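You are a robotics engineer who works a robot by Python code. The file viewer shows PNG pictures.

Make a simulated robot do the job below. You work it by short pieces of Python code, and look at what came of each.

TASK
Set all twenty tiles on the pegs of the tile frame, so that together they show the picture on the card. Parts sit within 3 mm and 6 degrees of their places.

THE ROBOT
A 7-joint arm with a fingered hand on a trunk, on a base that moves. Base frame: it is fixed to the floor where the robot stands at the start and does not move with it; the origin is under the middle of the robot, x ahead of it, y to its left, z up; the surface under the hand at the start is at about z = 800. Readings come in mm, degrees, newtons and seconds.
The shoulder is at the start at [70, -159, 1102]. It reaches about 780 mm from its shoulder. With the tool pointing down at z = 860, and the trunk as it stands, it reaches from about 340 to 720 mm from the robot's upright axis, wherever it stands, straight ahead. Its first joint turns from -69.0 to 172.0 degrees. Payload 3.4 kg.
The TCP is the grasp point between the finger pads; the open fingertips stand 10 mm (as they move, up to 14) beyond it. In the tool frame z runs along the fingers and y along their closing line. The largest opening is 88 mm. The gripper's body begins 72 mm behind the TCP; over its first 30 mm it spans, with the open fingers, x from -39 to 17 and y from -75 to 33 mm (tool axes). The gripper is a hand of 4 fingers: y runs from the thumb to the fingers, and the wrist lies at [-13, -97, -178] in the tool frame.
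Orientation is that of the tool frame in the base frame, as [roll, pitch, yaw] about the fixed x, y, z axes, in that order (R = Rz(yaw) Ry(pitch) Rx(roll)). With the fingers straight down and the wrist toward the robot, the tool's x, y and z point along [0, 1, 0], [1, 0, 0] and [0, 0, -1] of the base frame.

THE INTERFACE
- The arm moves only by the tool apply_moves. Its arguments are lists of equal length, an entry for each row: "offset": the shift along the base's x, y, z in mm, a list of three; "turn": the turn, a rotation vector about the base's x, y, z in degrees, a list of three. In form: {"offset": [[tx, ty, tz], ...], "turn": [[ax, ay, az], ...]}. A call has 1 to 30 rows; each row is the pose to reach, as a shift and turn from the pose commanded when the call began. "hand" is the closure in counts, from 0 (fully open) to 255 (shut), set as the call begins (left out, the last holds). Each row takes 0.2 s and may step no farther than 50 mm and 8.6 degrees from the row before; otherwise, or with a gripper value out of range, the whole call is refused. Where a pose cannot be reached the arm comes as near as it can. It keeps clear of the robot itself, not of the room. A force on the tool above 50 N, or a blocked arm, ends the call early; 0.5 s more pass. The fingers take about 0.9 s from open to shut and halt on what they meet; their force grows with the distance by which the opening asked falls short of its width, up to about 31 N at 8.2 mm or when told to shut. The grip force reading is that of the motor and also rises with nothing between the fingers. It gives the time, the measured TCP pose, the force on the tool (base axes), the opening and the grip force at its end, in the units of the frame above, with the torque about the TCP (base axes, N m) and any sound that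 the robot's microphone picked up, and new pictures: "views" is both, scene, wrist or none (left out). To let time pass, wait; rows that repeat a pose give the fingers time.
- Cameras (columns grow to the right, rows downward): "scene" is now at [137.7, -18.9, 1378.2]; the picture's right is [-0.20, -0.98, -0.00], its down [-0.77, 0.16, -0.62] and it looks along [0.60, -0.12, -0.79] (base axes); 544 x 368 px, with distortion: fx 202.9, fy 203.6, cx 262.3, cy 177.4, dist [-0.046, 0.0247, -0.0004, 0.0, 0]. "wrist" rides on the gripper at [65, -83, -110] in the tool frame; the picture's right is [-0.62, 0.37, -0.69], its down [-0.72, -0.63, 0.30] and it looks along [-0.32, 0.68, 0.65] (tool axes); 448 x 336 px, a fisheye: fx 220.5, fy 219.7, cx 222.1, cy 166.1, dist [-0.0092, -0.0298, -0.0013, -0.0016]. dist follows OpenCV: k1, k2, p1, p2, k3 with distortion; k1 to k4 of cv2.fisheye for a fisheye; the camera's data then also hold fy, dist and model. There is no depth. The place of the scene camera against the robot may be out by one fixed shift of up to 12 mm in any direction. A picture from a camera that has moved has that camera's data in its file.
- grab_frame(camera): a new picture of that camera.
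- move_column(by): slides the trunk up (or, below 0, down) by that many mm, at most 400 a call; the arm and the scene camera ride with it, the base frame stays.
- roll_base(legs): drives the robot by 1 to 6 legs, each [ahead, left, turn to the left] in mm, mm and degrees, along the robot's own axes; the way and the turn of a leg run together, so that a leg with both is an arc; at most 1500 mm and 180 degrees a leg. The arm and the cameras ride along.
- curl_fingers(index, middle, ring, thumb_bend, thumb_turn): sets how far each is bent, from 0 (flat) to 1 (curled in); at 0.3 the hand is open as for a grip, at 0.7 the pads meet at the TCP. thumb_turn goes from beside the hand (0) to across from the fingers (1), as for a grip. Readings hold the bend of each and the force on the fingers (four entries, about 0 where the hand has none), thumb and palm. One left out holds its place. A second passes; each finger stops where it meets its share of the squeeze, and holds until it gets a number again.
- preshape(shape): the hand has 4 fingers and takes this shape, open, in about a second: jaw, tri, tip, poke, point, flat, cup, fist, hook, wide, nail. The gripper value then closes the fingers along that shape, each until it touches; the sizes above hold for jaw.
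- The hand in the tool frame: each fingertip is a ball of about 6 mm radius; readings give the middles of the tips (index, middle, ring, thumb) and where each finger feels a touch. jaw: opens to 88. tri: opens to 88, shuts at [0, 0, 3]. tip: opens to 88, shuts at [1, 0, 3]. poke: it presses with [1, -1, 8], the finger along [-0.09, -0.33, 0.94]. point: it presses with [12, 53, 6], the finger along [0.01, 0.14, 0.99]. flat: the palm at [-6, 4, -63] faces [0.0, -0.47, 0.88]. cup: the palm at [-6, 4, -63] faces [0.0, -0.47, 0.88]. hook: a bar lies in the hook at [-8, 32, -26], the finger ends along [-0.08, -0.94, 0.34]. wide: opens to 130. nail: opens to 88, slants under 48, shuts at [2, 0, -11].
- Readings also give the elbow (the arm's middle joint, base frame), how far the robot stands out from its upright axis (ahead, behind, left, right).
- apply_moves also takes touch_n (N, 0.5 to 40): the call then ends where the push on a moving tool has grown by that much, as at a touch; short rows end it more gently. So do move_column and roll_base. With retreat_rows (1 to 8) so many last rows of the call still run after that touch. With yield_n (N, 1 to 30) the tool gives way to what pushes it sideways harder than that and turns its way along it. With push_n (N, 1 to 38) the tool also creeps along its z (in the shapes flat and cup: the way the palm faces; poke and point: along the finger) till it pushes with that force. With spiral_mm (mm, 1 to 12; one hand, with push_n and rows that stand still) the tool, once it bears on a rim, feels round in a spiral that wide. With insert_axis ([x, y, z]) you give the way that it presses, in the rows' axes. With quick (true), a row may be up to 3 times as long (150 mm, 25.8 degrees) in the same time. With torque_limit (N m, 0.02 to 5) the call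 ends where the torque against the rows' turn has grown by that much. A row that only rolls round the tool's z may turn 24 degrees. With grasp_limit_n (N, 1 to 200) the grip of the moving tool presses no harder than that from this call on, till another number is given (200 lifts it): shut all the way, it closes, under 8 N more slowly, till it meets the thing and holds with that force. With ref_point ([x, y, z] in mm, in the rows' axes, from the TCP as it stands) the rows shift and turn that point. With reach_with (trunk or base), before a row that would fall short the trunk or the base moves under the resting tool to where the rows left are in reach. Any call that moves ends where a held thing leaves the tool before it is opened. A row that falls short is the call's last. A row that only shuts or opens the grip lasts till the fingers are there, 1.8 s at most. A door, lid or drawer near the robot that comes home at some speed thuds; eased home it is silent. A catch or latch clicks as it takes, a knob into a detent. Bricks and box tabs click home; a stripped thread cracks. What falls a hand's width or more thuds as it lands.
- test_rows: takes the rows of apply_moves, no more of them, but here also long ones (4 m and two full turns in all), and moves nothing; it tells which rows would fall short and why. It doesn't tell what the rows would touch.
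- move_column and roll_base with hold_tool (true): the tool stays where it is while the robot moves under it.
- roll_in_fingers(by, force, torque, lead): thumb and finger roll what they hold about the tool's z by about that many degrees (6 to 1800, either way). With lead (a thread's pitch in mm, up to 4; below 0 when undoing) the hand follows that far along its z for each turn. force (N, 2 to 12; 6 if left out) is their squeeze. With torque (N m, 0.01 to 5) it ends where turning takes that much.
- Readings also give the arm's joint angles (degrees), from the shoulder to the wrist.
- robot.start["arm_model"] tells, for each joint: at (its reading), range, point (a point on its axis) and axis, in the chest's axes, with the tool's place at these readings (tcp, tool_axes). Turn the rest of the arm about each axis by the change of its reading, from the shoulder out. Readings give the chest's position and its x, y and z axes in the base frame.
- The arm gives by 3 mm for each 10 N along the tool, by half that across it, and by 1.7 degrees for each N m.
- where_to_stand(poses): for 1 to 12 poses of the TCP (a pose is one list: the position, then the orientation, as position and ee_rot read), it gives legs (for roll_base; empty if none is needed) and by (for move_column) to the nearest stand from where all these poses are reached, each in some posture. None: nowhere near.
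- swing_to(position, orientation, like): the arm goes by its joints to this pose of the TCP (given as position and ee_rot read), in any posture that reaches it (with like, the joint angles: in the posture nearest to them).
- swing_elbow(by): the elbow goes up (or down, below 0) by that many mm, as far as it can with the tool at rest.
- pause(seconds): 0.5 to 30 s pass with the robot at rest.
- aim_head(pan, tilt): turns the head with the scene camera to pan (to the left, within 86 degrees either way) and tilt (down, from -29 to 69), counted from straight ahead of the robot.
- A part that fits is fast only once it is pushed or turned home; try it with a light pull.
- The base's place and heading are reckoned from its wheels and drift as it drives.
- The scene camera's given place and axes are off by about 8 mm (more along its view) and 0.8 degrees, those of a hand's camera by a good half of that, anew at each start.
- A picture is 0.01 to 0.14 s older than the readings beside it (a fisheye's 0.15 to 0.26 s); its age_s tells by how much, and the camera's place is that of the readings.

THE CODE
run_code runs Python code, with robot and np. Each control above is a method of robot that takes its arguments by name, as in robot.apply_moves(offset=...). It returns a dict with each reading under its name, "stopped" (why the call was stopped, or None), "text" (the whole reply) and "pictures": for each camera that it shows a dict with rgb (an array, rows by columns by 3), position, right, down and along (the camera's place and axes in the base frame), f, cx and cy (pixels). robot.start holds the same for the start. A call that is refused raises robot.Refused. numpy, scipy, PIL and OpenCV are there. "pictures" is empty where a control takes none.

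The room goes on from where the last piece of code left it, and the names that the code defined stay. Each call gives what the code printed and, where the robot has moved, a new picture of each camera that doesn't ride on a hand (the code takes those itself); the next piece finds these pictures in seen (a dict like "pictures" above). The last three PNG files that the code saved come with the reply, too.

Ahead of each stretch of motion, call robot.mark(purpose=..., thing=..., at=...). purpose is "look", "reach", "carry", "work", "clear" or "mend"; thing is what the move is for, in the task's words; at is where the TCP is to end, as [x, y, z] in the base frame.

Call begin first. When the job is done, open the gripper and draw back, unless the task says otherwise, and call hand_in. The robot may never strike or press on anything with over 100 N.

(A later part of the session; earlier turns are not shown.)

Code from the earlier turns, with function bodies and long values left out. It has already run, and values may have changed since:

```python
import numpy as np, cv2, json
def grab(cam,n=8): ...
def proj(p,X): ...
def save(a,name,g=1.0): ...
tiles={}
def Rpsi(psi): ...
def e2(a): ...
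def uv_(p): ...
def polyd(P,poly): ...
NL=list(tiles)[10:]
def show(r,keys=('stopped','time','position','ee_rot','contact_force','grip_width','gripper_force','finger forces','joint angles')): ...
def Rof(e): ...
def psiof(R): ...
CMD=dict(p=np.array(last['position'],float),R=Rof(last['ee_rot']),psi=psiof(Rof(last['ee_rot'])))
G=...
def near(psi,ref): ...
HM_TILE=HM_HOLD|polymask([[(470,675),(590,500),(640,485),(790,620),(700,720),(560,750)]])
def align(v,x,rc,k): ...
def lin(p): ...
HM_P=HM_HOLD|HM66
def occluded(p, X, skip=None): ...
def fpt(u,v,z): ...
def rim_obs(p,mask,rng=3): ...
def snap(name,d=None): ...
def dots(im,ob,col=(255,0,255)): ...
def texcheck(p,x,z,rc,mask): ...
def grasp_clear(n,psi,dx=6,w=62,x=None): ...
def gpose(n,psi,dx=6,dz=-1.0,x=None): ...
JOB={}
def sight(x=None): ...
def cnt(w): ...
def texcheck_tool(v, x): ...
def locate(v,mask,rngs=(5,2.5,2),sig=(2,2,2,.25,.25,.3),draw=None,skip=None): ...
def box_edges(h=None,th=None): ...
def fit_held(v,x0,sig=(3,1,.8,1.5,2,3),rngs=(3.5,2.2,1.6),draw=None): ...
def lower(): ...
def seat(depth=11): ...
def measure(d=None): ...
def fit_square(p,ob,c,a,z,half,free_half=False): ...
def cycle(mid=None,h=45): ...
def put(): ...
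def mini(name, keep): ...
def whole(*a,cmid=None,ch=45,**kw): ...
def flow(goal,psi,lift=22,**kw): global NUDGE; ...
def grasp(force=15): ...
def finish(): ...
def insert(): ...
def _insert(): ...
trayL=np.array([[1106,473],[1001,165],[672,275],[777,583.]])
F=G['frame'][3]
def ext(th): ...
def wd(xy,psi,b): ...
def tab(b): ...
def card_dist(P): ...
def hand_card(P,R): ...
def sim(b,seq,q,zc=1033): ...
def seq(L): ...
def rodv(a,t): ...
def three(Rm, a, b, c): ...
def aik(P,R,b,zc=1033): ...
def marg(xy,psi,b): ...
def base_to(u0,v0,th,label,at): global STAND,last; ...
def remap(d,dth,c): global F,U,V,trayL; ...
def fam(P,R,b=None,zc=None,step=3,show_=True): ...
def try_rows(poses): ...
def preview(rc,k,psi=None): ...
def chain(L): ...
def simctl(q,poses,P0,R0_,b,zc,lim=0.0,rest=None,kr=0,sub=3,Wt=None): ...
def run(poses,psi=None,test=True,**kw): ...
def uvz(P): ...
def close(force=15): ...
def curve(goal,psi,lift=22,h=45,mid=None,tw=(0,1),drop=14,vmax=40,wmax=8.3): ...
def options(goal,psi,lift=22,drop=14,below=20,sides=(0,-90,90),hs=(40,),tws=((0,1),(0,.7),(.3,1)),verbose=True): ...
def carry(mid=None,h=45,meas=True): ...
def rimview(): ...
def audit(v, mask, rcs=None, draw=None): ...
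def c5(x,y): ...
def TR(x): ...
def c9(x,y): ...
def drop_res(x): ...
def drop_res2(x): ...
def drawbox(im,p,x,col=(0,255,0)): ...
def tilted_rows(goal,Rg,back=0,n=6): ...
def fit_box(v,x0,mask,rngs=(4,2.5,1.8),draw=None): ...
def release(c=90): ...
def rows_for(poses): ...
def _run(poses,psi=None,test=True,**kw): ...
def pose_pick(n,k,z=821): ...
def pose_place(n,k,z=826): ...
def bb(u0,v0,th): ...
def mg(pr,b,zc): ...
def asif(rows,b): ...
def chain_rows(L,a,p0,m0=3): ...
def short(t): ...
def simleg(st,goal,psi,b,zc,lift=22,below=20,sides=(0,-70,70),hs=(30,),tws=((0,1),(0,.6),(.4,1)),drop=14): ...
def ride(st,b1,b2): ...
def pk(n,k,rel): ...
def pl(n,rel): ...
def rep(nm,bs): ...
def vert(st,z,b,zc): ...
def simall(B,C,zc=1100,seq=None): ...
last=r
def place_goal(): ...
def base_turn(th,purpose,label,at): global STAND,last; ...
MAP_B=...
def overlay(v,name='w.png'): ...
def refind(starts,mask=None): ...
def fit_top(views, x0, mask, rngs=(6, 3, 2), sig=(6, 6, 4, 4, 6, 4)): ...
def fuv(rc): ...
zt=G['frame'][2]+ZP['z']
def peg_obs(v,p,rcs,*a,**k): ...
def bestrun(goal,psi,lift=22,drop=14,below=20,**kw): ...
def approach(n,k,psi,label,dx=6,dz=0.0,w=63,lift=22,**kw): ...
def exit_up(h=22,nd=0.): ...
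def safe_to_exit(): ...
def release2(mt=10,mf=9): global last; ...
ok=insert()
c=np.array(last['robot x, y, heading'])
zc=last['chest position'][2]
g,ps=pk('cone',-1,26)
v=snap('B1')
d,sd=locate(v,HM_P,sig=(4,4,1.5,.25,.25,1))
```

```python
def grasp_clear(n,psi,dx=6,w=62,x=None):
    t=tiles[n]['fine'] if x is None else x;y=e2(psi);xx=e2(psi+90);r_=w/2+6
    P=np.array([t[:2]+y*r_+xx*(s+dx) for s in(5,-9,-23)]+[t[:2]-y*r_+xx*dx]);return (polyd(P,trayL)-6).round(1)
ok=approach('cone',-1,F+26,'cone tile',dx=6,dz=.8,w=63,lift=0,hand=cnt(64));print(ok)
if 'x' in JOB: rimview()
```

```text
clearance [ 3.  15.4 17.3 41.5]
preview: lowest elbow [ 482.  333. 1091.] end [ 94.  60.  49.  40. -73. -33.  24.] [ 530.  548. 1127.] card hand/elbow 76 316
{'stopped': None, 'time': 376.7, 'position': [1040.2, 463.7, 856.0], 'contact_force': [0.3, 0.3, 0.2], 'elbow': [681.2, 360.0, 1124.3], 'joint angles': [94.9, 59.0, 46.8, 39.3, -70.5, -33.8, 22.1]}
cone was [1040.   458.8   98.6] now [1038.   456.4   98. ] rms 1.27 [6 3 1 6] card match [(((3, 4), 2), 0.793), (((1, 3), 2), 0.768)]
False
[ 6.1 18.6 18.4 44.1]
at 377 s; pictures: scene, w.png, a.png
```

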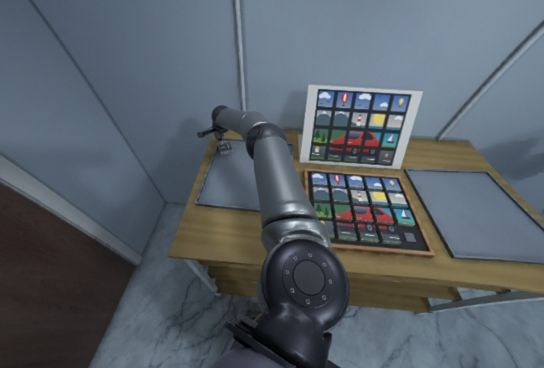

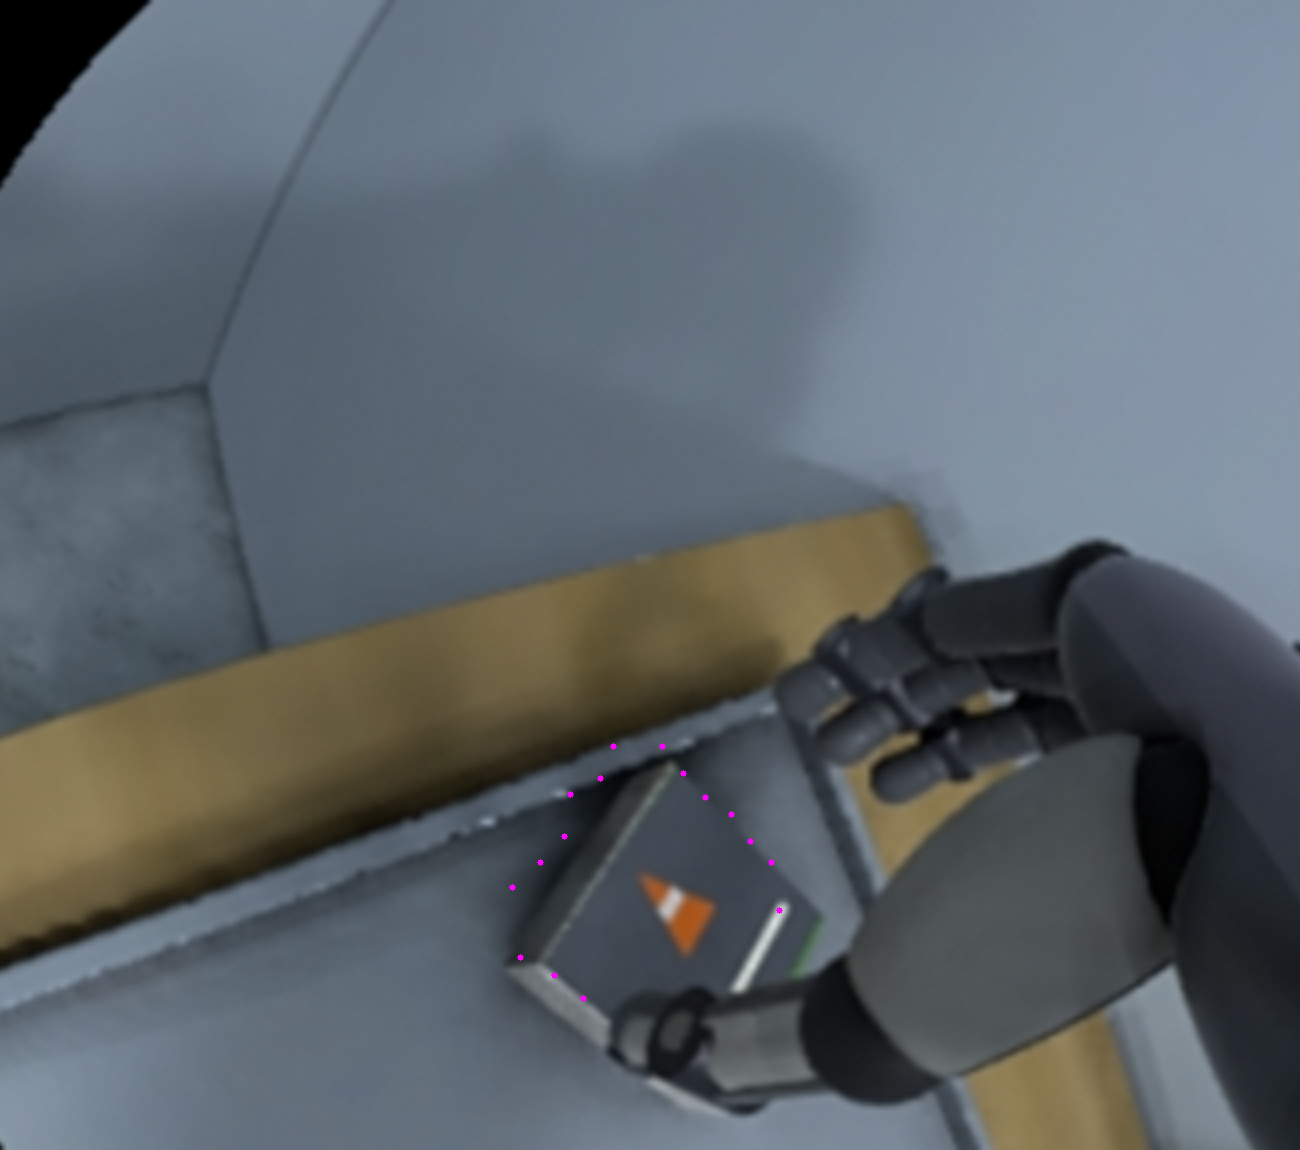

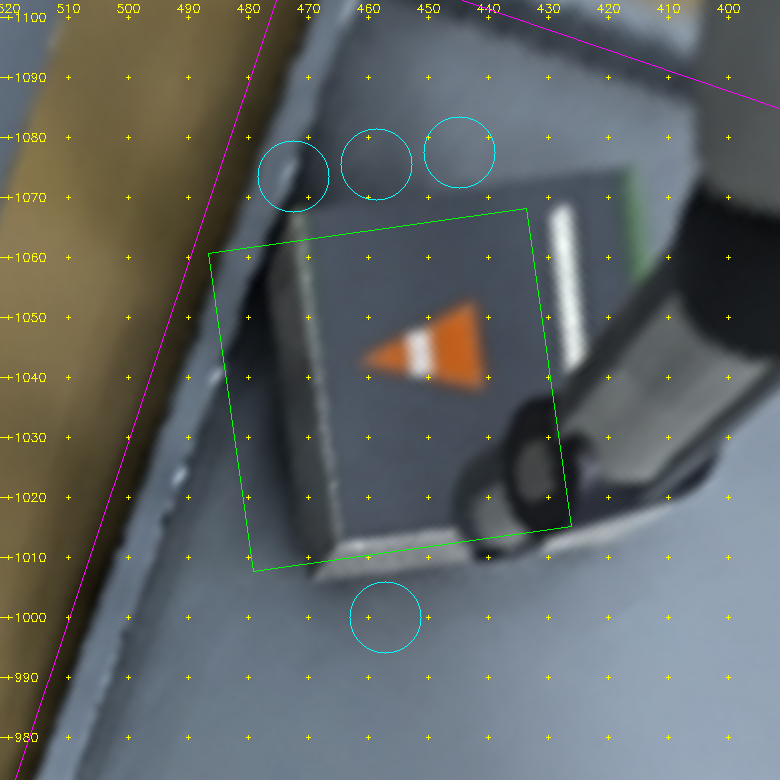

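```python
print(sight(np.array([1038.4,443.7,97.5])));xc=JOB['x'].copy()
s=grab('scene',8);im=cv2.resize(np.clip(s['rgb']*1.3,0,255).astype(np.uint8),None,fx=6,fy=6,interpolation=cv2.INTER_CUBIC)
def sdraw(fr,col):
    a=fr[3]
    for r_ in range(4):
        for c_ in range(5):
            ctr=fr[:2]+e2(a)*fuv((r_,c_))[0]+e2(a+90)*fuv((r_,c_))[1]
            q=proj(s,np.array([np.r_[ctr+e2(a+45+90*i)*37.9,zt] for i in range(4)]));cv2.polylines(im,[np.int32(q*6+3)],True,col,1)
sdraw(G['frame'],(0,255,0));sdraw(MAP_B[0],(255,0,255))
q=proj(s,np.array([np.r_[xc[:2]+e2(xc[2]+45+90*i)*37.9,821.5] for i in range(4)]));cv2.polylines(im,[np.int32(q*6+3)],True,(255,255,0),1)
save(im[780:1600,1150:2700],'s.png');print(G['frame'],MAP_B[0],MAP_B[1]['cone'])
```

```text
cone was [1038.4  443.7   97.5] now [1039.4  444.9   97.6] rms 0.15 [6 1 0 6] card match [(((3, 4), 0), 0.854), (((0, 4), 0), 0.793)]
True
[642.99727516  29.11999662 816.49183059 -18.12118663] [633.58036601  21.43279633 816.49183059 -19.17379784] [1038.4  443.7   97.5]
at 377 s; pictures: w.png, s.png
```

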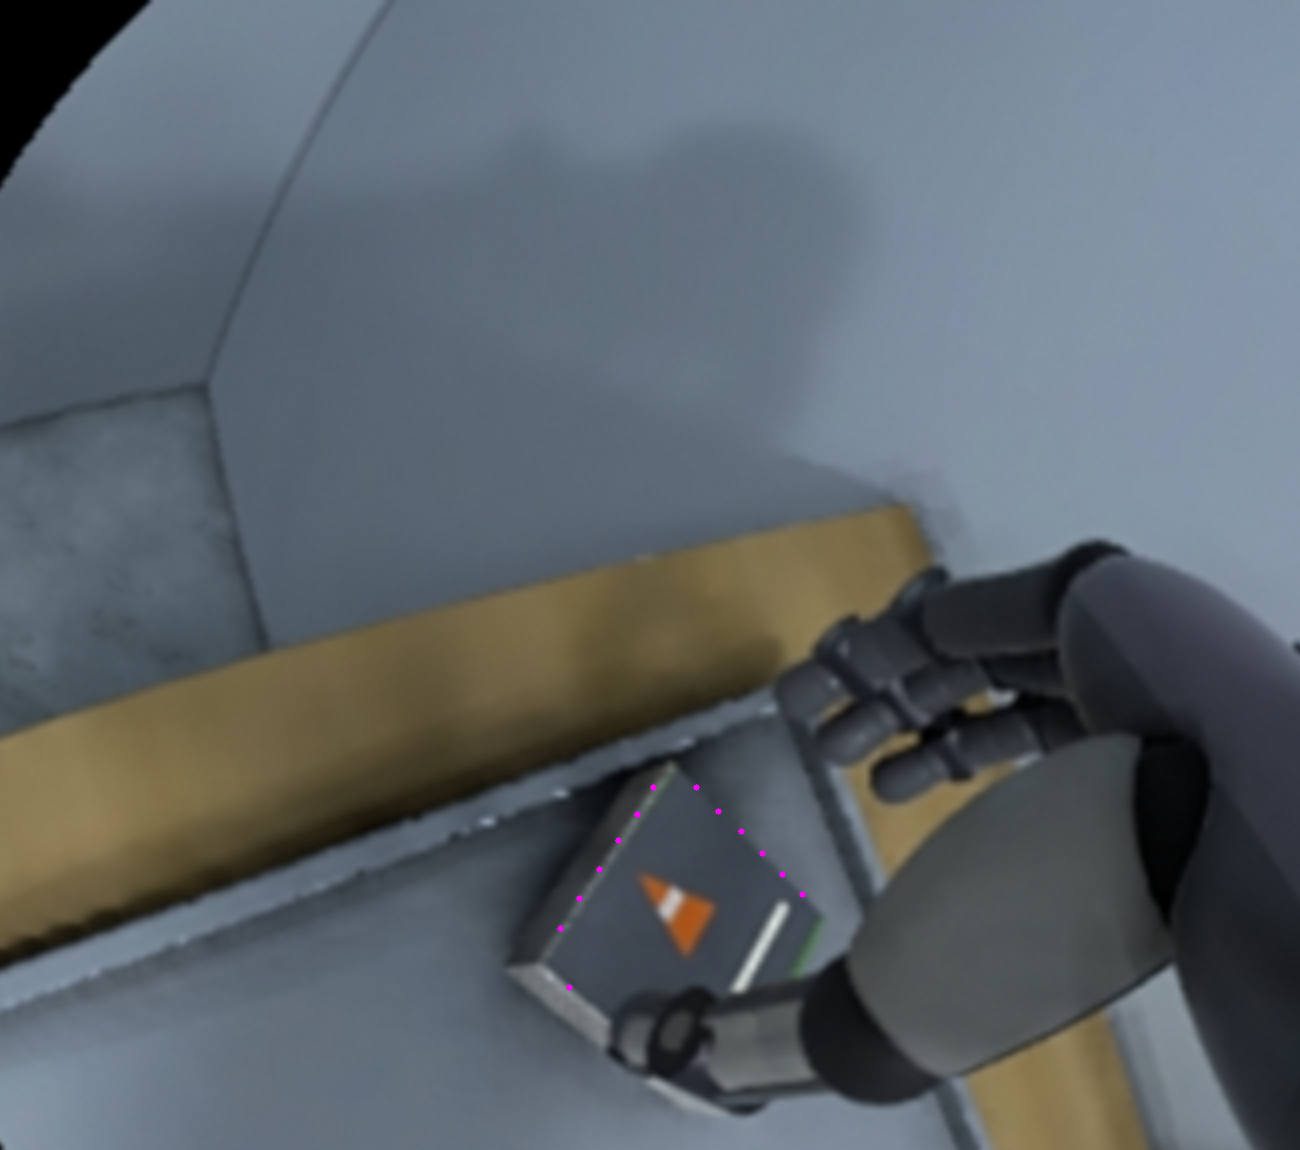

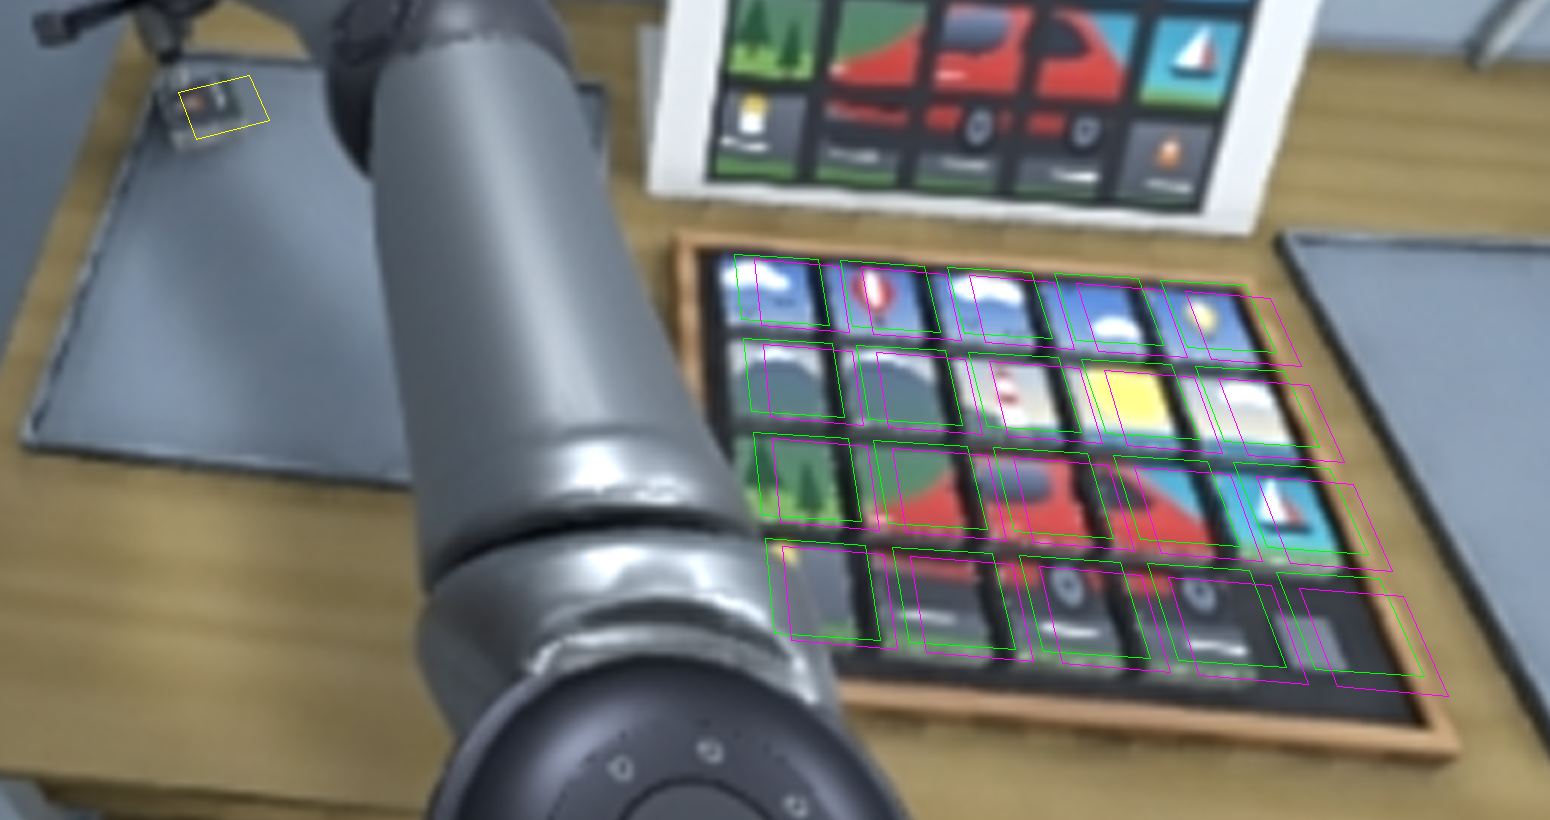

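```python
MAP_C=(G['frame'].copy(),trayL.copy())
G['frame']=MAP_B[0].copy();trayL=MAP_B[2].copy()
for n in NL: tiles[n]['fine']=MAP_B[1][n].copy()
remap(xc[:2]-tiles['cone']['fine'][:2],0,xc[:2]);JOB['dx']=5.5;rimview()
tg,ps=gpose('cone',CMD['psi'],JOB['dx'],JOB['dz'],xc);print(short(try_rows([(tg+[0,0,20],Rpsi(ps)),(tg,Rpsi(ps))])))
```

```text
[ 3.4 15.8 17.  42. ]
OK
at 377 s; pictures: scene, a.png
```

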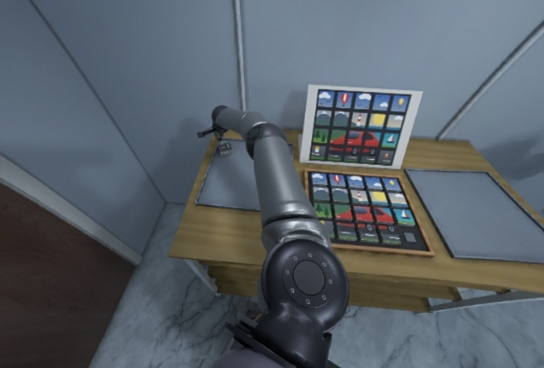

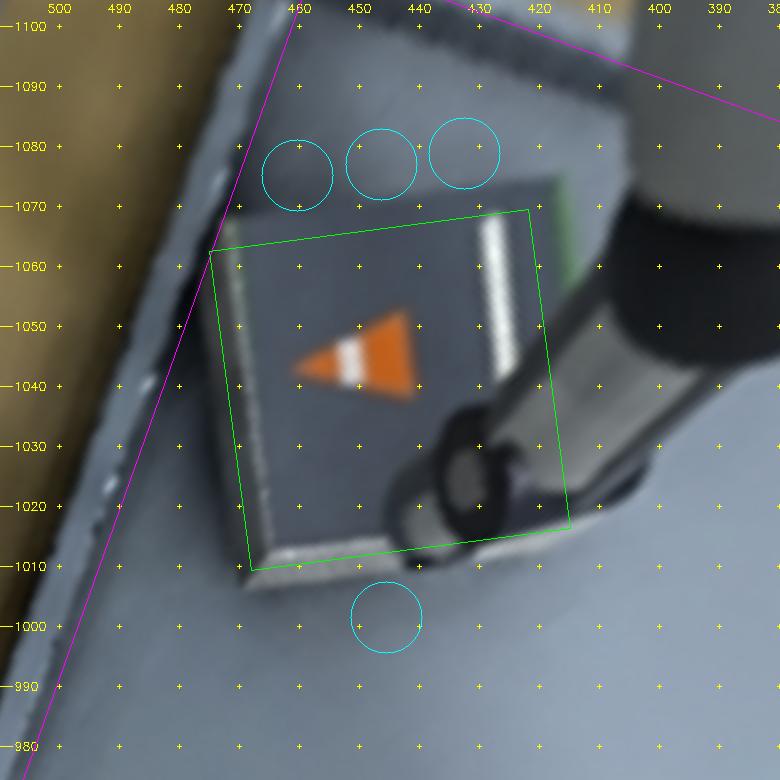

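```python
robot.mark(purpose='reach',thing='cone tile',at=tg.tolist())
ok=grasp();print(ok)
if ok:
    JOB['ppsi']=F-90;g,psi=place_goal();psi=near(psi,CMD['psi']-116);print('direct');O=options(g+[0,0,12],psi,22,14,32,sides=(0,-60,60),hs=(30,));print(len(O))
    c=np.array(last['robot x, y, heading'])
    for thC in(32,42):
        t=ride((0,g+[0,0,22],psi),np.r_[c[:2],F+thC],c);print('turn to',thC,uvz(t[1]).round(0));O2=options(t[1],t[2],22,0,42,sides=(0,70),hs=(25,))
```

```text
before closing: card match [(((3, 4), 0), 0.938), (((0, 4), 0), 0.776)] 0.94
open fit [-5.8 -1.2  2.3] 0.27
grip 48.2 [7.5, 3.3, 2.1, 0.0, 13.0, 0.1] [[4.9, 27.6, 2.9], [-8.8, 27.6, 3.2], [-23.2, 27.4, 0.2], [0.1, -25.7, 2.1]] [0.1, 0.3, 1.2]
held [-5.15 -0.21 -0.04 -0.14 -0.82  2.03] {'top+x': (7, 0.09), 'top-y': (3, 0.11), 'top+y': (7, 0.14), 'bot+x': (6, -0.16), 'bot-y': (3, -0.37), 'vert+y': (1, 0.92)} 0.26
True
direct
0 30 (0, 1) 25 margin 0.0 elbow 993.0 card 75 [  48.  142.   44.  102. -116.  -32.  137.] every row is in reach
0 30 (0, 0.7) 26 margin 0.0 elbow 1003.0 card 78 [  50.  144.   45.  102. -117.  -34.  135.] every row is in reach
0 30 (0.3, 1) 26 margin 0.0 elbow 1001.0 card 76 [  41.  137.   43.  102. -116.  -25.  144.] every row is in reach
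-60 30 (0, 1) 25 margin 0.0 elbow 990.0 card 117 [  44.  139.   43.  102. -116.  -28.  141.] every row is in reach
-60 30 (0, 0.7) 26 margin 0.0 elbow 1011.0 card 119 [  49.  143.   44.  102. -116.  -33.  136.] every row is in reach
-60 30 (0.3, 1) 26 margin 0.0 elbow 990.0 card 120 [  34.  131.   42.  102. -118.  -18.  153.] every row is in reach
60 30 (0, 1) 25 margin 0.0 elbow 991.0 card 39 [  49.  143.   44.  102. -116.  -33.  136.] every row is in reach
60 30 (0, 0.7) 26 margin 0.0 elbow 996.0 card 42 [  55.  147.   46.  102. -118.  -39.  131.] every row is in reach
60 30 (0.3, 1) 26 margin 0.0 elbow 1008.0 card 38 [  46.  141.   44.  102. -116.  -30.  139.] every row is in reach
9
turn to 32 [654. 409. 868.]
0 25 (0, 1) 14 margin 2.0 elbow 981.0 card 77 [ 131.  145.   56.  115. -160. -101.   92.] every row is in reach
0 25 (0, 0.7) 16 margin 4.0 elbow 996.0 card 81 [ 127.  143.   56.  115. -157.  -99.   95.] every row is in reach
0 25 (0.3, 1) 16 margin 3.0 elbow 988.0 card 74 [ 129.  144.   56.  115. -158. -100.   94.] every row is in reach
70 25 (0, 1) 14 margin 1.0 elbow 976.0 card 37 [ 132.  146.   56.  115. -161. -101.   91.] every row is in reach
70 25 (0, 0.7) 16 margin 2.0 elbow 983.0 card 40 [ 130.  145.   56.  115. -159. -101.   93.] every row is in reach
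70 25 (0.3, 1) 16 margin 5.0 elbow 1001.0 card 38 [ 126.  142.   56.  115. -156.  -99.   97.] every row is in reach
turn to 42 [631. 311. 868.]
0 25 (0, 1) 16 margin 0.0 elbow 992.0 card 62 [ 116.  147.   65.  114. -153.  -94.   96.] every row is in reach
0 25 (0, 0.7) 18 margin 0.0 elbow 988.0 card 68 [ 117.  147.   65.  114. -153.  -94.   95.] every row is in reach
0 25 (0.3, 1) 18 margin 0.0 elbow 999.0 card 60 [ 113.  147.   65.  114. -150.  -92.   99.] every row is in reach
70 25 (0, 1) 17 margin 0.0 elbow 994.0 card 17 [ 118.  147.   66.  114. -154.  -95.   95.] every row is in reach
70 25 (0, 0.7) 18 margin 0.0 elbow 998.0 card 24 [ 117.  147.   65.  114. -153.  -94.   96.] every row is in reach
70 25 (0.3, 1) 18 margin 0.0 elbow 1013.0 card 17 [ 113.  147.   65.  114. -150.  -92.   99.] every row is in reach
at 380 s; pictures: scene, g.png
```

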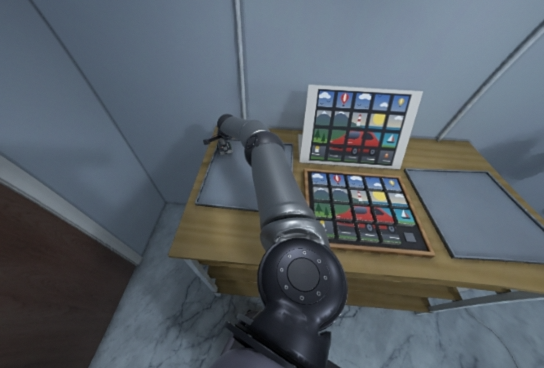

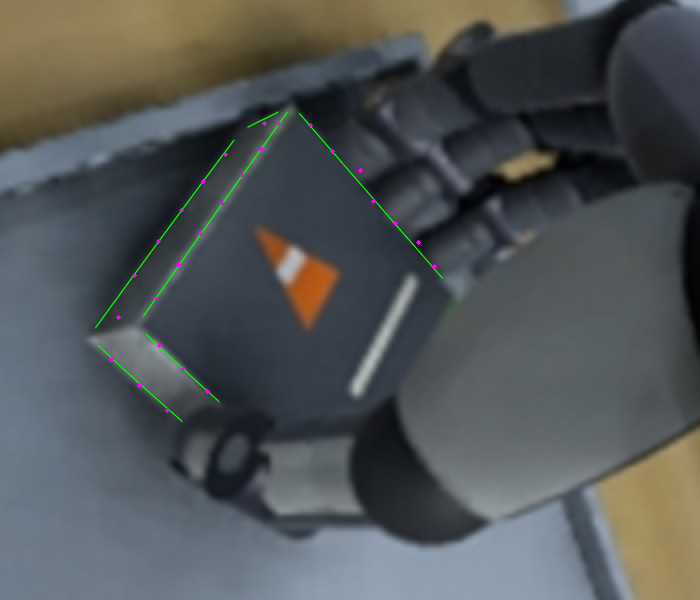

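```python
a=CMD['p'];d_=g[:2]-a[:2];n_=np.array([-d_[1],d_[0]])/np.linalg.norm(d_)
for sd,h_,tw in((-30,30,(.2,1)),(0,40,(.3,1))):
    ps=curve(g+[0,0,12],psi,22,h_,a[:2]+d_/2+n_*sd*2 if sd else None,tw,14)
    o=simctl(last['joint angles'],ps,CMD['p'],CMD['R'],c,last['chest position'][2],lim=.02,sub=3)
    print(sd,h_,tw,short(try_rows(ps+[(g-[0,0,22],Rpsi(psi))])))
    for p_,o_ in list(zip(ps,o))[1::2]: print('  ',uvz(p_[0]).round(0),round(psiof(p_[1])-F),o_[:7].round(0),uvz(o_[7:]).round(0),round(hand_card(*p_)))
```

```text
-30 30 (0.2, 1) OK
   [838. 763. 844.] 27 [ 94.  60.  46.  40. -70. -31.  23.] [ 530.  552. 1124.] 255
   [808. 718. 873.] 27 [120.  77.  33.  67. -97. -36.  41.] [ 534.  466. 1153.] 235
   [766. 652. 885.] 22 [ 135.  104.   43.   90. -125.  -58.   44.] [ 504.  371. 1086.] 190
   [727. 584. 891.] 12 [ 129.  121.   56.  106. -135.  -71.   49.] [ 456.  319. 1044.] 144
   [689. 515. 894.] 1 [ 123.  134.   65.  118. -139.  -78.   54.] [ 403.  280. 1028.] 101
   [653. 445. 896.] -11 [ 117.  147.   72.  126. -141.  -82.   59.] [ 345.  251. 1025.] 108
   [618. 375. 897.] -23 [  98.  147.   77.  132. -138.  -75.   73.] [ 336.  227. 1097.] 144
   [584. 303. 896.] -37 [  62.  147.   74.  133. -133.  -52.  102.] [ 342.  244. 1229.] 180
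   [553. 231. 894.] -51 [  32.  147.   66.  128. -139.  -30.  135.] [ 368.  309. 1314.] 217
   [524. 158. 889.] -67 [  26.  147.   57.  119. -136.  -21.  149.] [ 373.  327. 1328.] 254
   [501.  97. 878.] -83 [  21.  137.   48.  108. -117.  -13.  149.] [ 413.  335. 1304.] 265
   [499.  90. 862.] -88 [  22.  132.   46.  105. -111.  -12.  149.] [ 428.  334. 1288.] 254
0 40 (0.3, 1) OK
   [838. 763. 844.] 27 [ 94.  60.  46.  40. -70. -31.  23.] [ 530.  552. 1124.] 255
   [813. 714. 872.] 27 [119.  77.  34.  66. -95. -35.  38.] [ 535.  468. 1152.] 230
   [778. 645. 884.] 27 [ 134.  104.   44.   86. -119.  -54.   34.] [ 504.  371. 1087.] 177
   [743. 576. 891.] 23 [ 128.  121.   59.  100. -126.  -64.   32.] [ 455.  317. 1046.] 137
   [708. 506. 896.] 14 [ 122.  135.   69.  112. -131.  -70.   36.] [ 401.  277. 1030.] 88
   [673. 436. 898.] 2 [ 117.  147.   75.  120. -133.  -73.   41.] [ 345.  250. 1027.] 88
   [638. 366. 899.] -12 [  99.  147.   79.  127. -132.  -66.   56.] [ 336.  228. 1093.] 123
   [603. 296. 898.] -27 [  64.  147.   74.  129. -131.  -44.   88.] [ 341.  242. 1223.] 160
   [569. 228. 896.] -43 [  36.  147.   65.  125. -141.  -26.  127.] [ 363.  299. 1306.] 198
   [538. 167. 891.] -59 [  28.  147.   57.  119. -142.  -20.  146.] [ 370.  320. 1323.] 236
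   [512. 115. 884.] -75 [  25.  142.   51.  111. -128.  -16.  149.] [ 390.  326. 1316.] 270
   [499.  90. 872.] -88 [  17.  132.   47.  105. -109.   -9.  149.] [ 435.  346. 1292.] 258
   [499.  90. 858.] -88 [  23.  132.   46.  105. -112.  -13.  150.] [ 427.  331. 1285.] 252
at 380 s; pictures: scene
```

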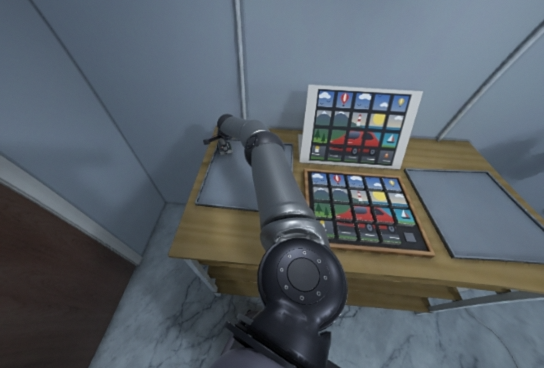

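```python
ps=curve(g+[0,0,12],psi,22,30,a[:2]+d_/2-n_*60,(.2,1),14)
robot.mark(purpose='carry',thing=JOB['label'],at=(g-[0,0,19]).tolist())
r=run(ps,psi);show(r,('stopped','time','position','ee_rot','contact_force','grip_width','finger forces','elbow','joint angles'))
if not r['stopped']:
    v,d=refind([(x,y) for x in(-9,-4,2) for y in(-9,-4,2)]);v['d']=d;overlay(v)
```

```text
preview: lowest elbow [ 373.  268. 1016.] end [  27.  134.   46.  105. -110.  -16.  145.] [ 416.  321. 1288.] card hand/elbow 97 317
{'stopped': None, 'time': 386.9, 'position': [497.2, -73.8, 858.1], 'ee_rot': [-179.6, 0.0, -17.1], 'contact_force': [-0.5, 0.7, -0.5], 'grip_width': 46.4, 'finger forces': [8.4, 3.9, 2.2, 0.0, 14.6, 0.1], 'elbow': [520.8, 184.5, 1283.0], 'joint angles': [19.5, 130.5, 46.4, 104.5, -112.3, -9.6, 152.1]}
[(1185, [-2.0, -2.0, -1.1, -0.2]), (1185, [-2.0, -2.0, -1.1, -0.2]), (1185, [-2.0, -2.0, -1.0, -0.2]), (1185, [-2.0, -2.0, -1.1, -0.2]), (1185, [-2.0, -2.0, -1.1, -0.2]), (1170, [-2.1, -2.0, -0.9, -0.2]), (909, [-15.2, 2.4, -1.2, -0.1]), (864, [-2.7, -7.3, -2.2, 0.7]), (699, [-4.6, -12.5, -1.6, 0.7])] locate d [-2.01 -1.97 -1.09 -0.15 -0.1  -0.24] sd [0.32 0.39 0.36] peg/rim/tile [(16, 0.1), (77, 0.09)]
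at 387 s; pictures: scene, w.png
```

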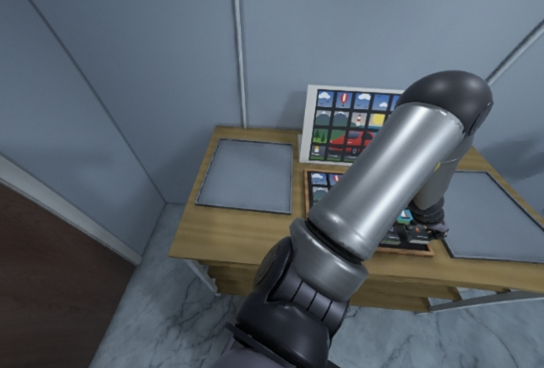

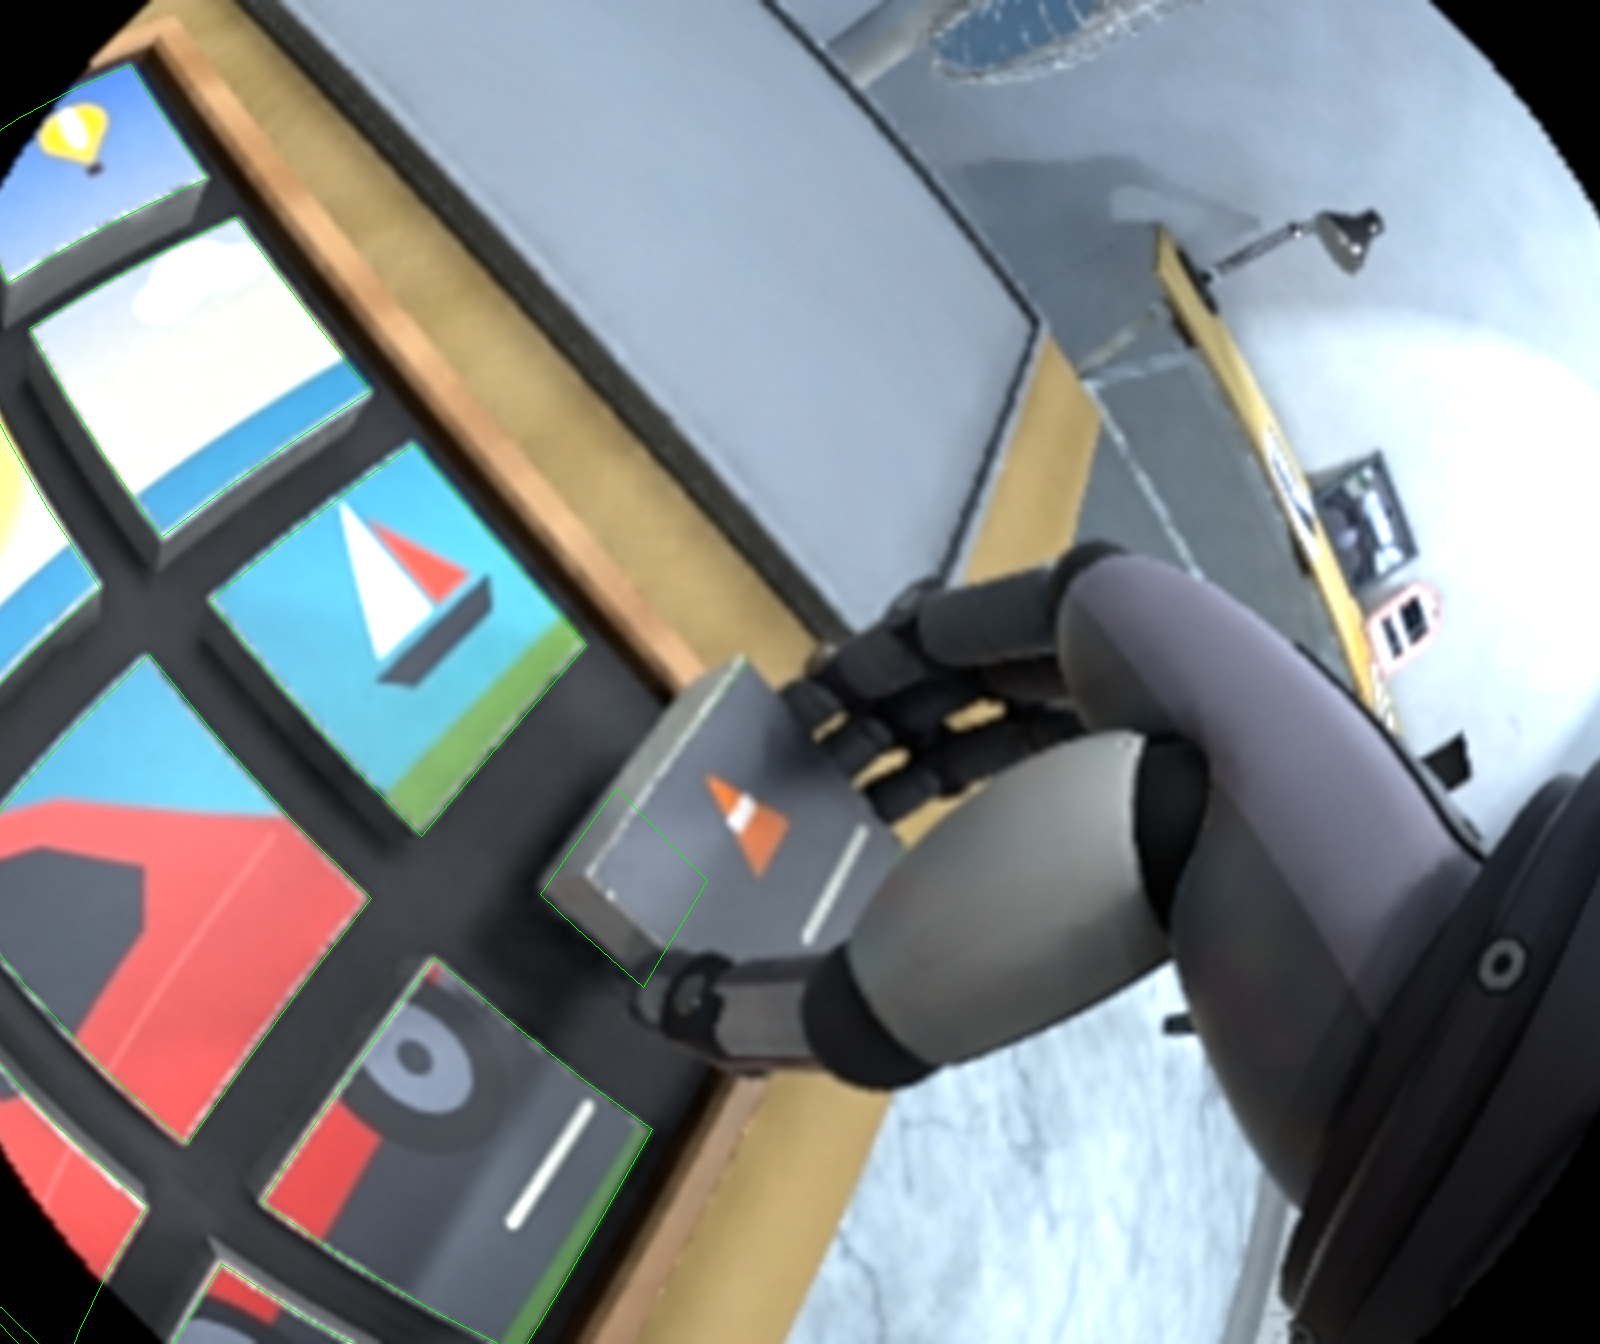

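```python
remap(-d[:2],-d[5],v['tp'][0][:2]+d[:2]);v=snap('cone_h2');locate(v,HM_TILE,skip=JOB['rc'])
h=fit_held(v,JOB['held'],sig=(2,1,.7,1.2,1.8,2));print(h[0].round(2));JOB['held']=h[0]
gg,gp=align(v,h[0],JOB['rc'],-1);a=CMD['p'].copy();p0=CMD['psi'];gp=near(gp,p0);gg=gg+[0,0,13]
rows=[(np.r_[a[:2]+(gg-a)[:2]*e,a[2]+(gg-a)[2]*f],Rpsi(p0+(gp-p0)*e)) for e,f in((.8,.5),(1,1))]
print(short(try_rows(rows+[(gg-[0,0,23],Rpsi(gp))])))
r=run(rows,gp);show(r);ok=measure();print(ok)
```

```text
locate d [-0.01 -0.01 -1.12 -0.15 -0.11 -0.  ] sd [0.32 0.37 0.36] peg/rim/tile [(16, 0.11), (77, 0.09)]
[-5.37 -0.43  0.27 -1.12  0.39  2.45]
tile bottom off peg (tool x,y): [-2.86  2.29] above peg 24.33 dpsi 0.63 tilt [-0.8  0.4]
OK
{'stopped': None, 'time': 387.7, 'position': [501.0, -72.2, 846.0], 'ee_rot': [-179.5, 0.2, -16.7], 'contact_force': [-0.3, -0.7, -0.8], 'grip_width': 46.4, 'gripper_force': 14.7, 'finger forces': [8.4, 4.4, 2.4, 0.0, 15.3, 0.0], 'joint angles': [22.7, 130.1, 45.8, 103.7, -114.2, -11.7, 152.9]}
locate d [ 0.38  0.9   0.15 -0.15 -0.18  0.06] sd [0.31 0.38 0.34] peg/rim/tile [(15, 0.1), (78, 0.09)]
held [-5.4  -0.11  0.48 -1.37 -0.36  2.49] {'top+x': (7, 0.04), 'top-y': (3, -0.2), 'top+y': (7, 0.05), 'bot+x': (6, -0.01), 'bot-y': (3, 0.3), 'vert+y': (1, 0.18)} 0.3
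tile bottom off peg (tool x,y): [ 0.13 -0.3 ] above peg 14.36 dpsi 0.16 tilt [-1.  -0.4]
True
at 388 s; pictures: scene, w.png
```

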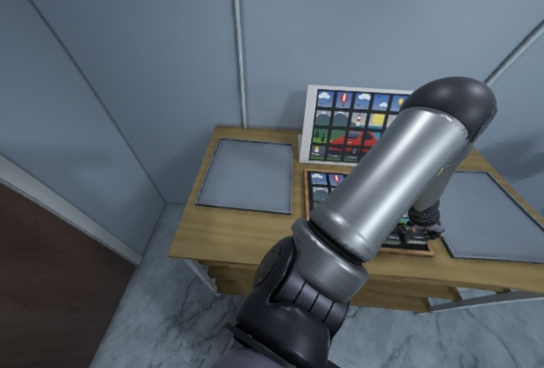

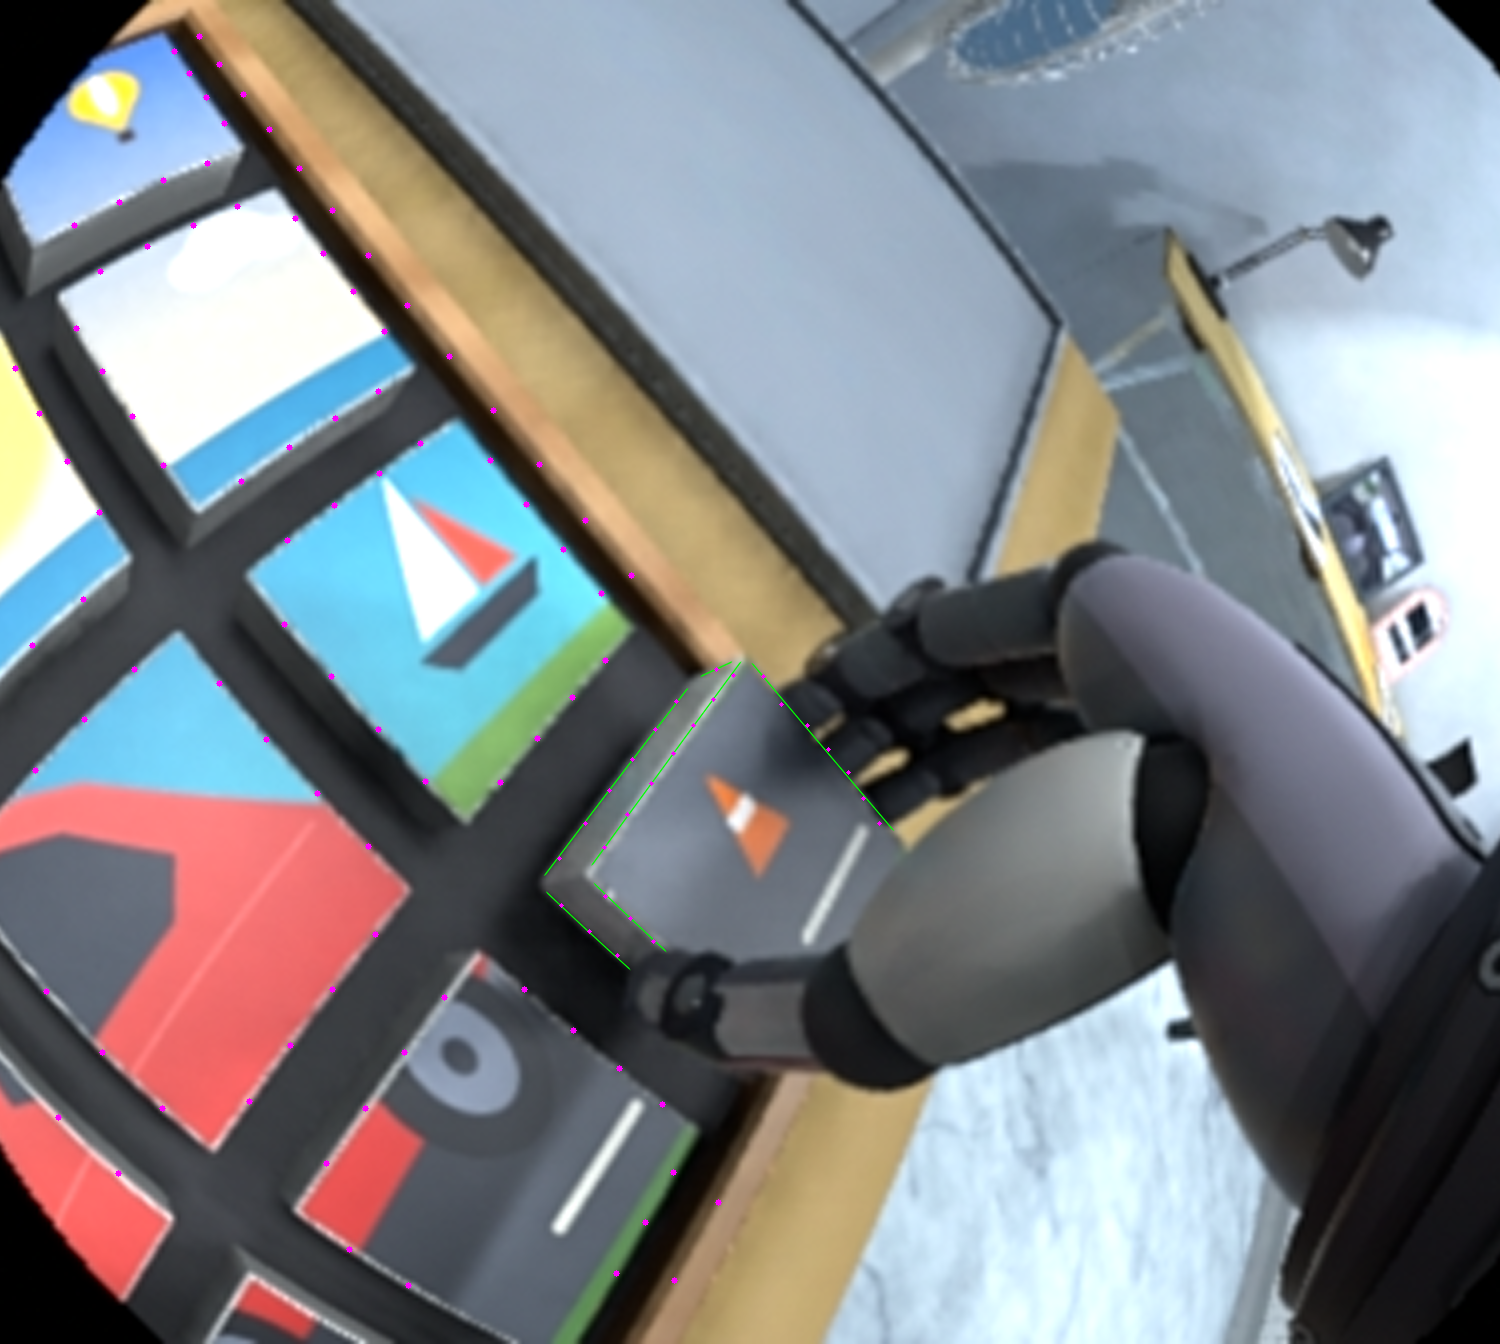

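```python
ok=insert();print(ok)
if ok: release2(mf=9)
```

```text
seat stopped in row 10 [0.2, -0.2, 1.8] [501.7, -72.0, 827.7] aim [501.8 -72.8 832.1] None
locate d [ 1.25  0.31 -0.95 -0.09 -0.11  0.07] sd [0.3  0.43 0.34] peg/rim/tile [(67, 0.1)]
held [-5.51 -0.17  0.41 -0.52  0.37  1.44] {'top+x': (7, 0.05), 'top-y': (3, -0.14), 'top+y': (7, 0.11), 'bot-y': (1, 0.51), 'vert+y': (1, 2.86)} 0.22
tile bottom off peg (tool x,y): [ 0.96 -0.29] above peg -5.84 dpsi -0.24 tilt [-0.1  0.3]
True
release: neighbour fingers/thumb False True y 0.2 bends 0.427 0.47 [0.43, 0.42, 0.42, 0.49, 0.99] [0.1, 0.0, 0.0, 0.1, 0.0, 0.1] [-0.4, 0.9, 0.8] [[5.1, 35.8, 3.0], [-8.7, 35.5, 2.9], [-22.8, 37.2, 0.0], [0.0, -31.4, 1.9]] None
at 392 s; pictures: scene, w.png
```

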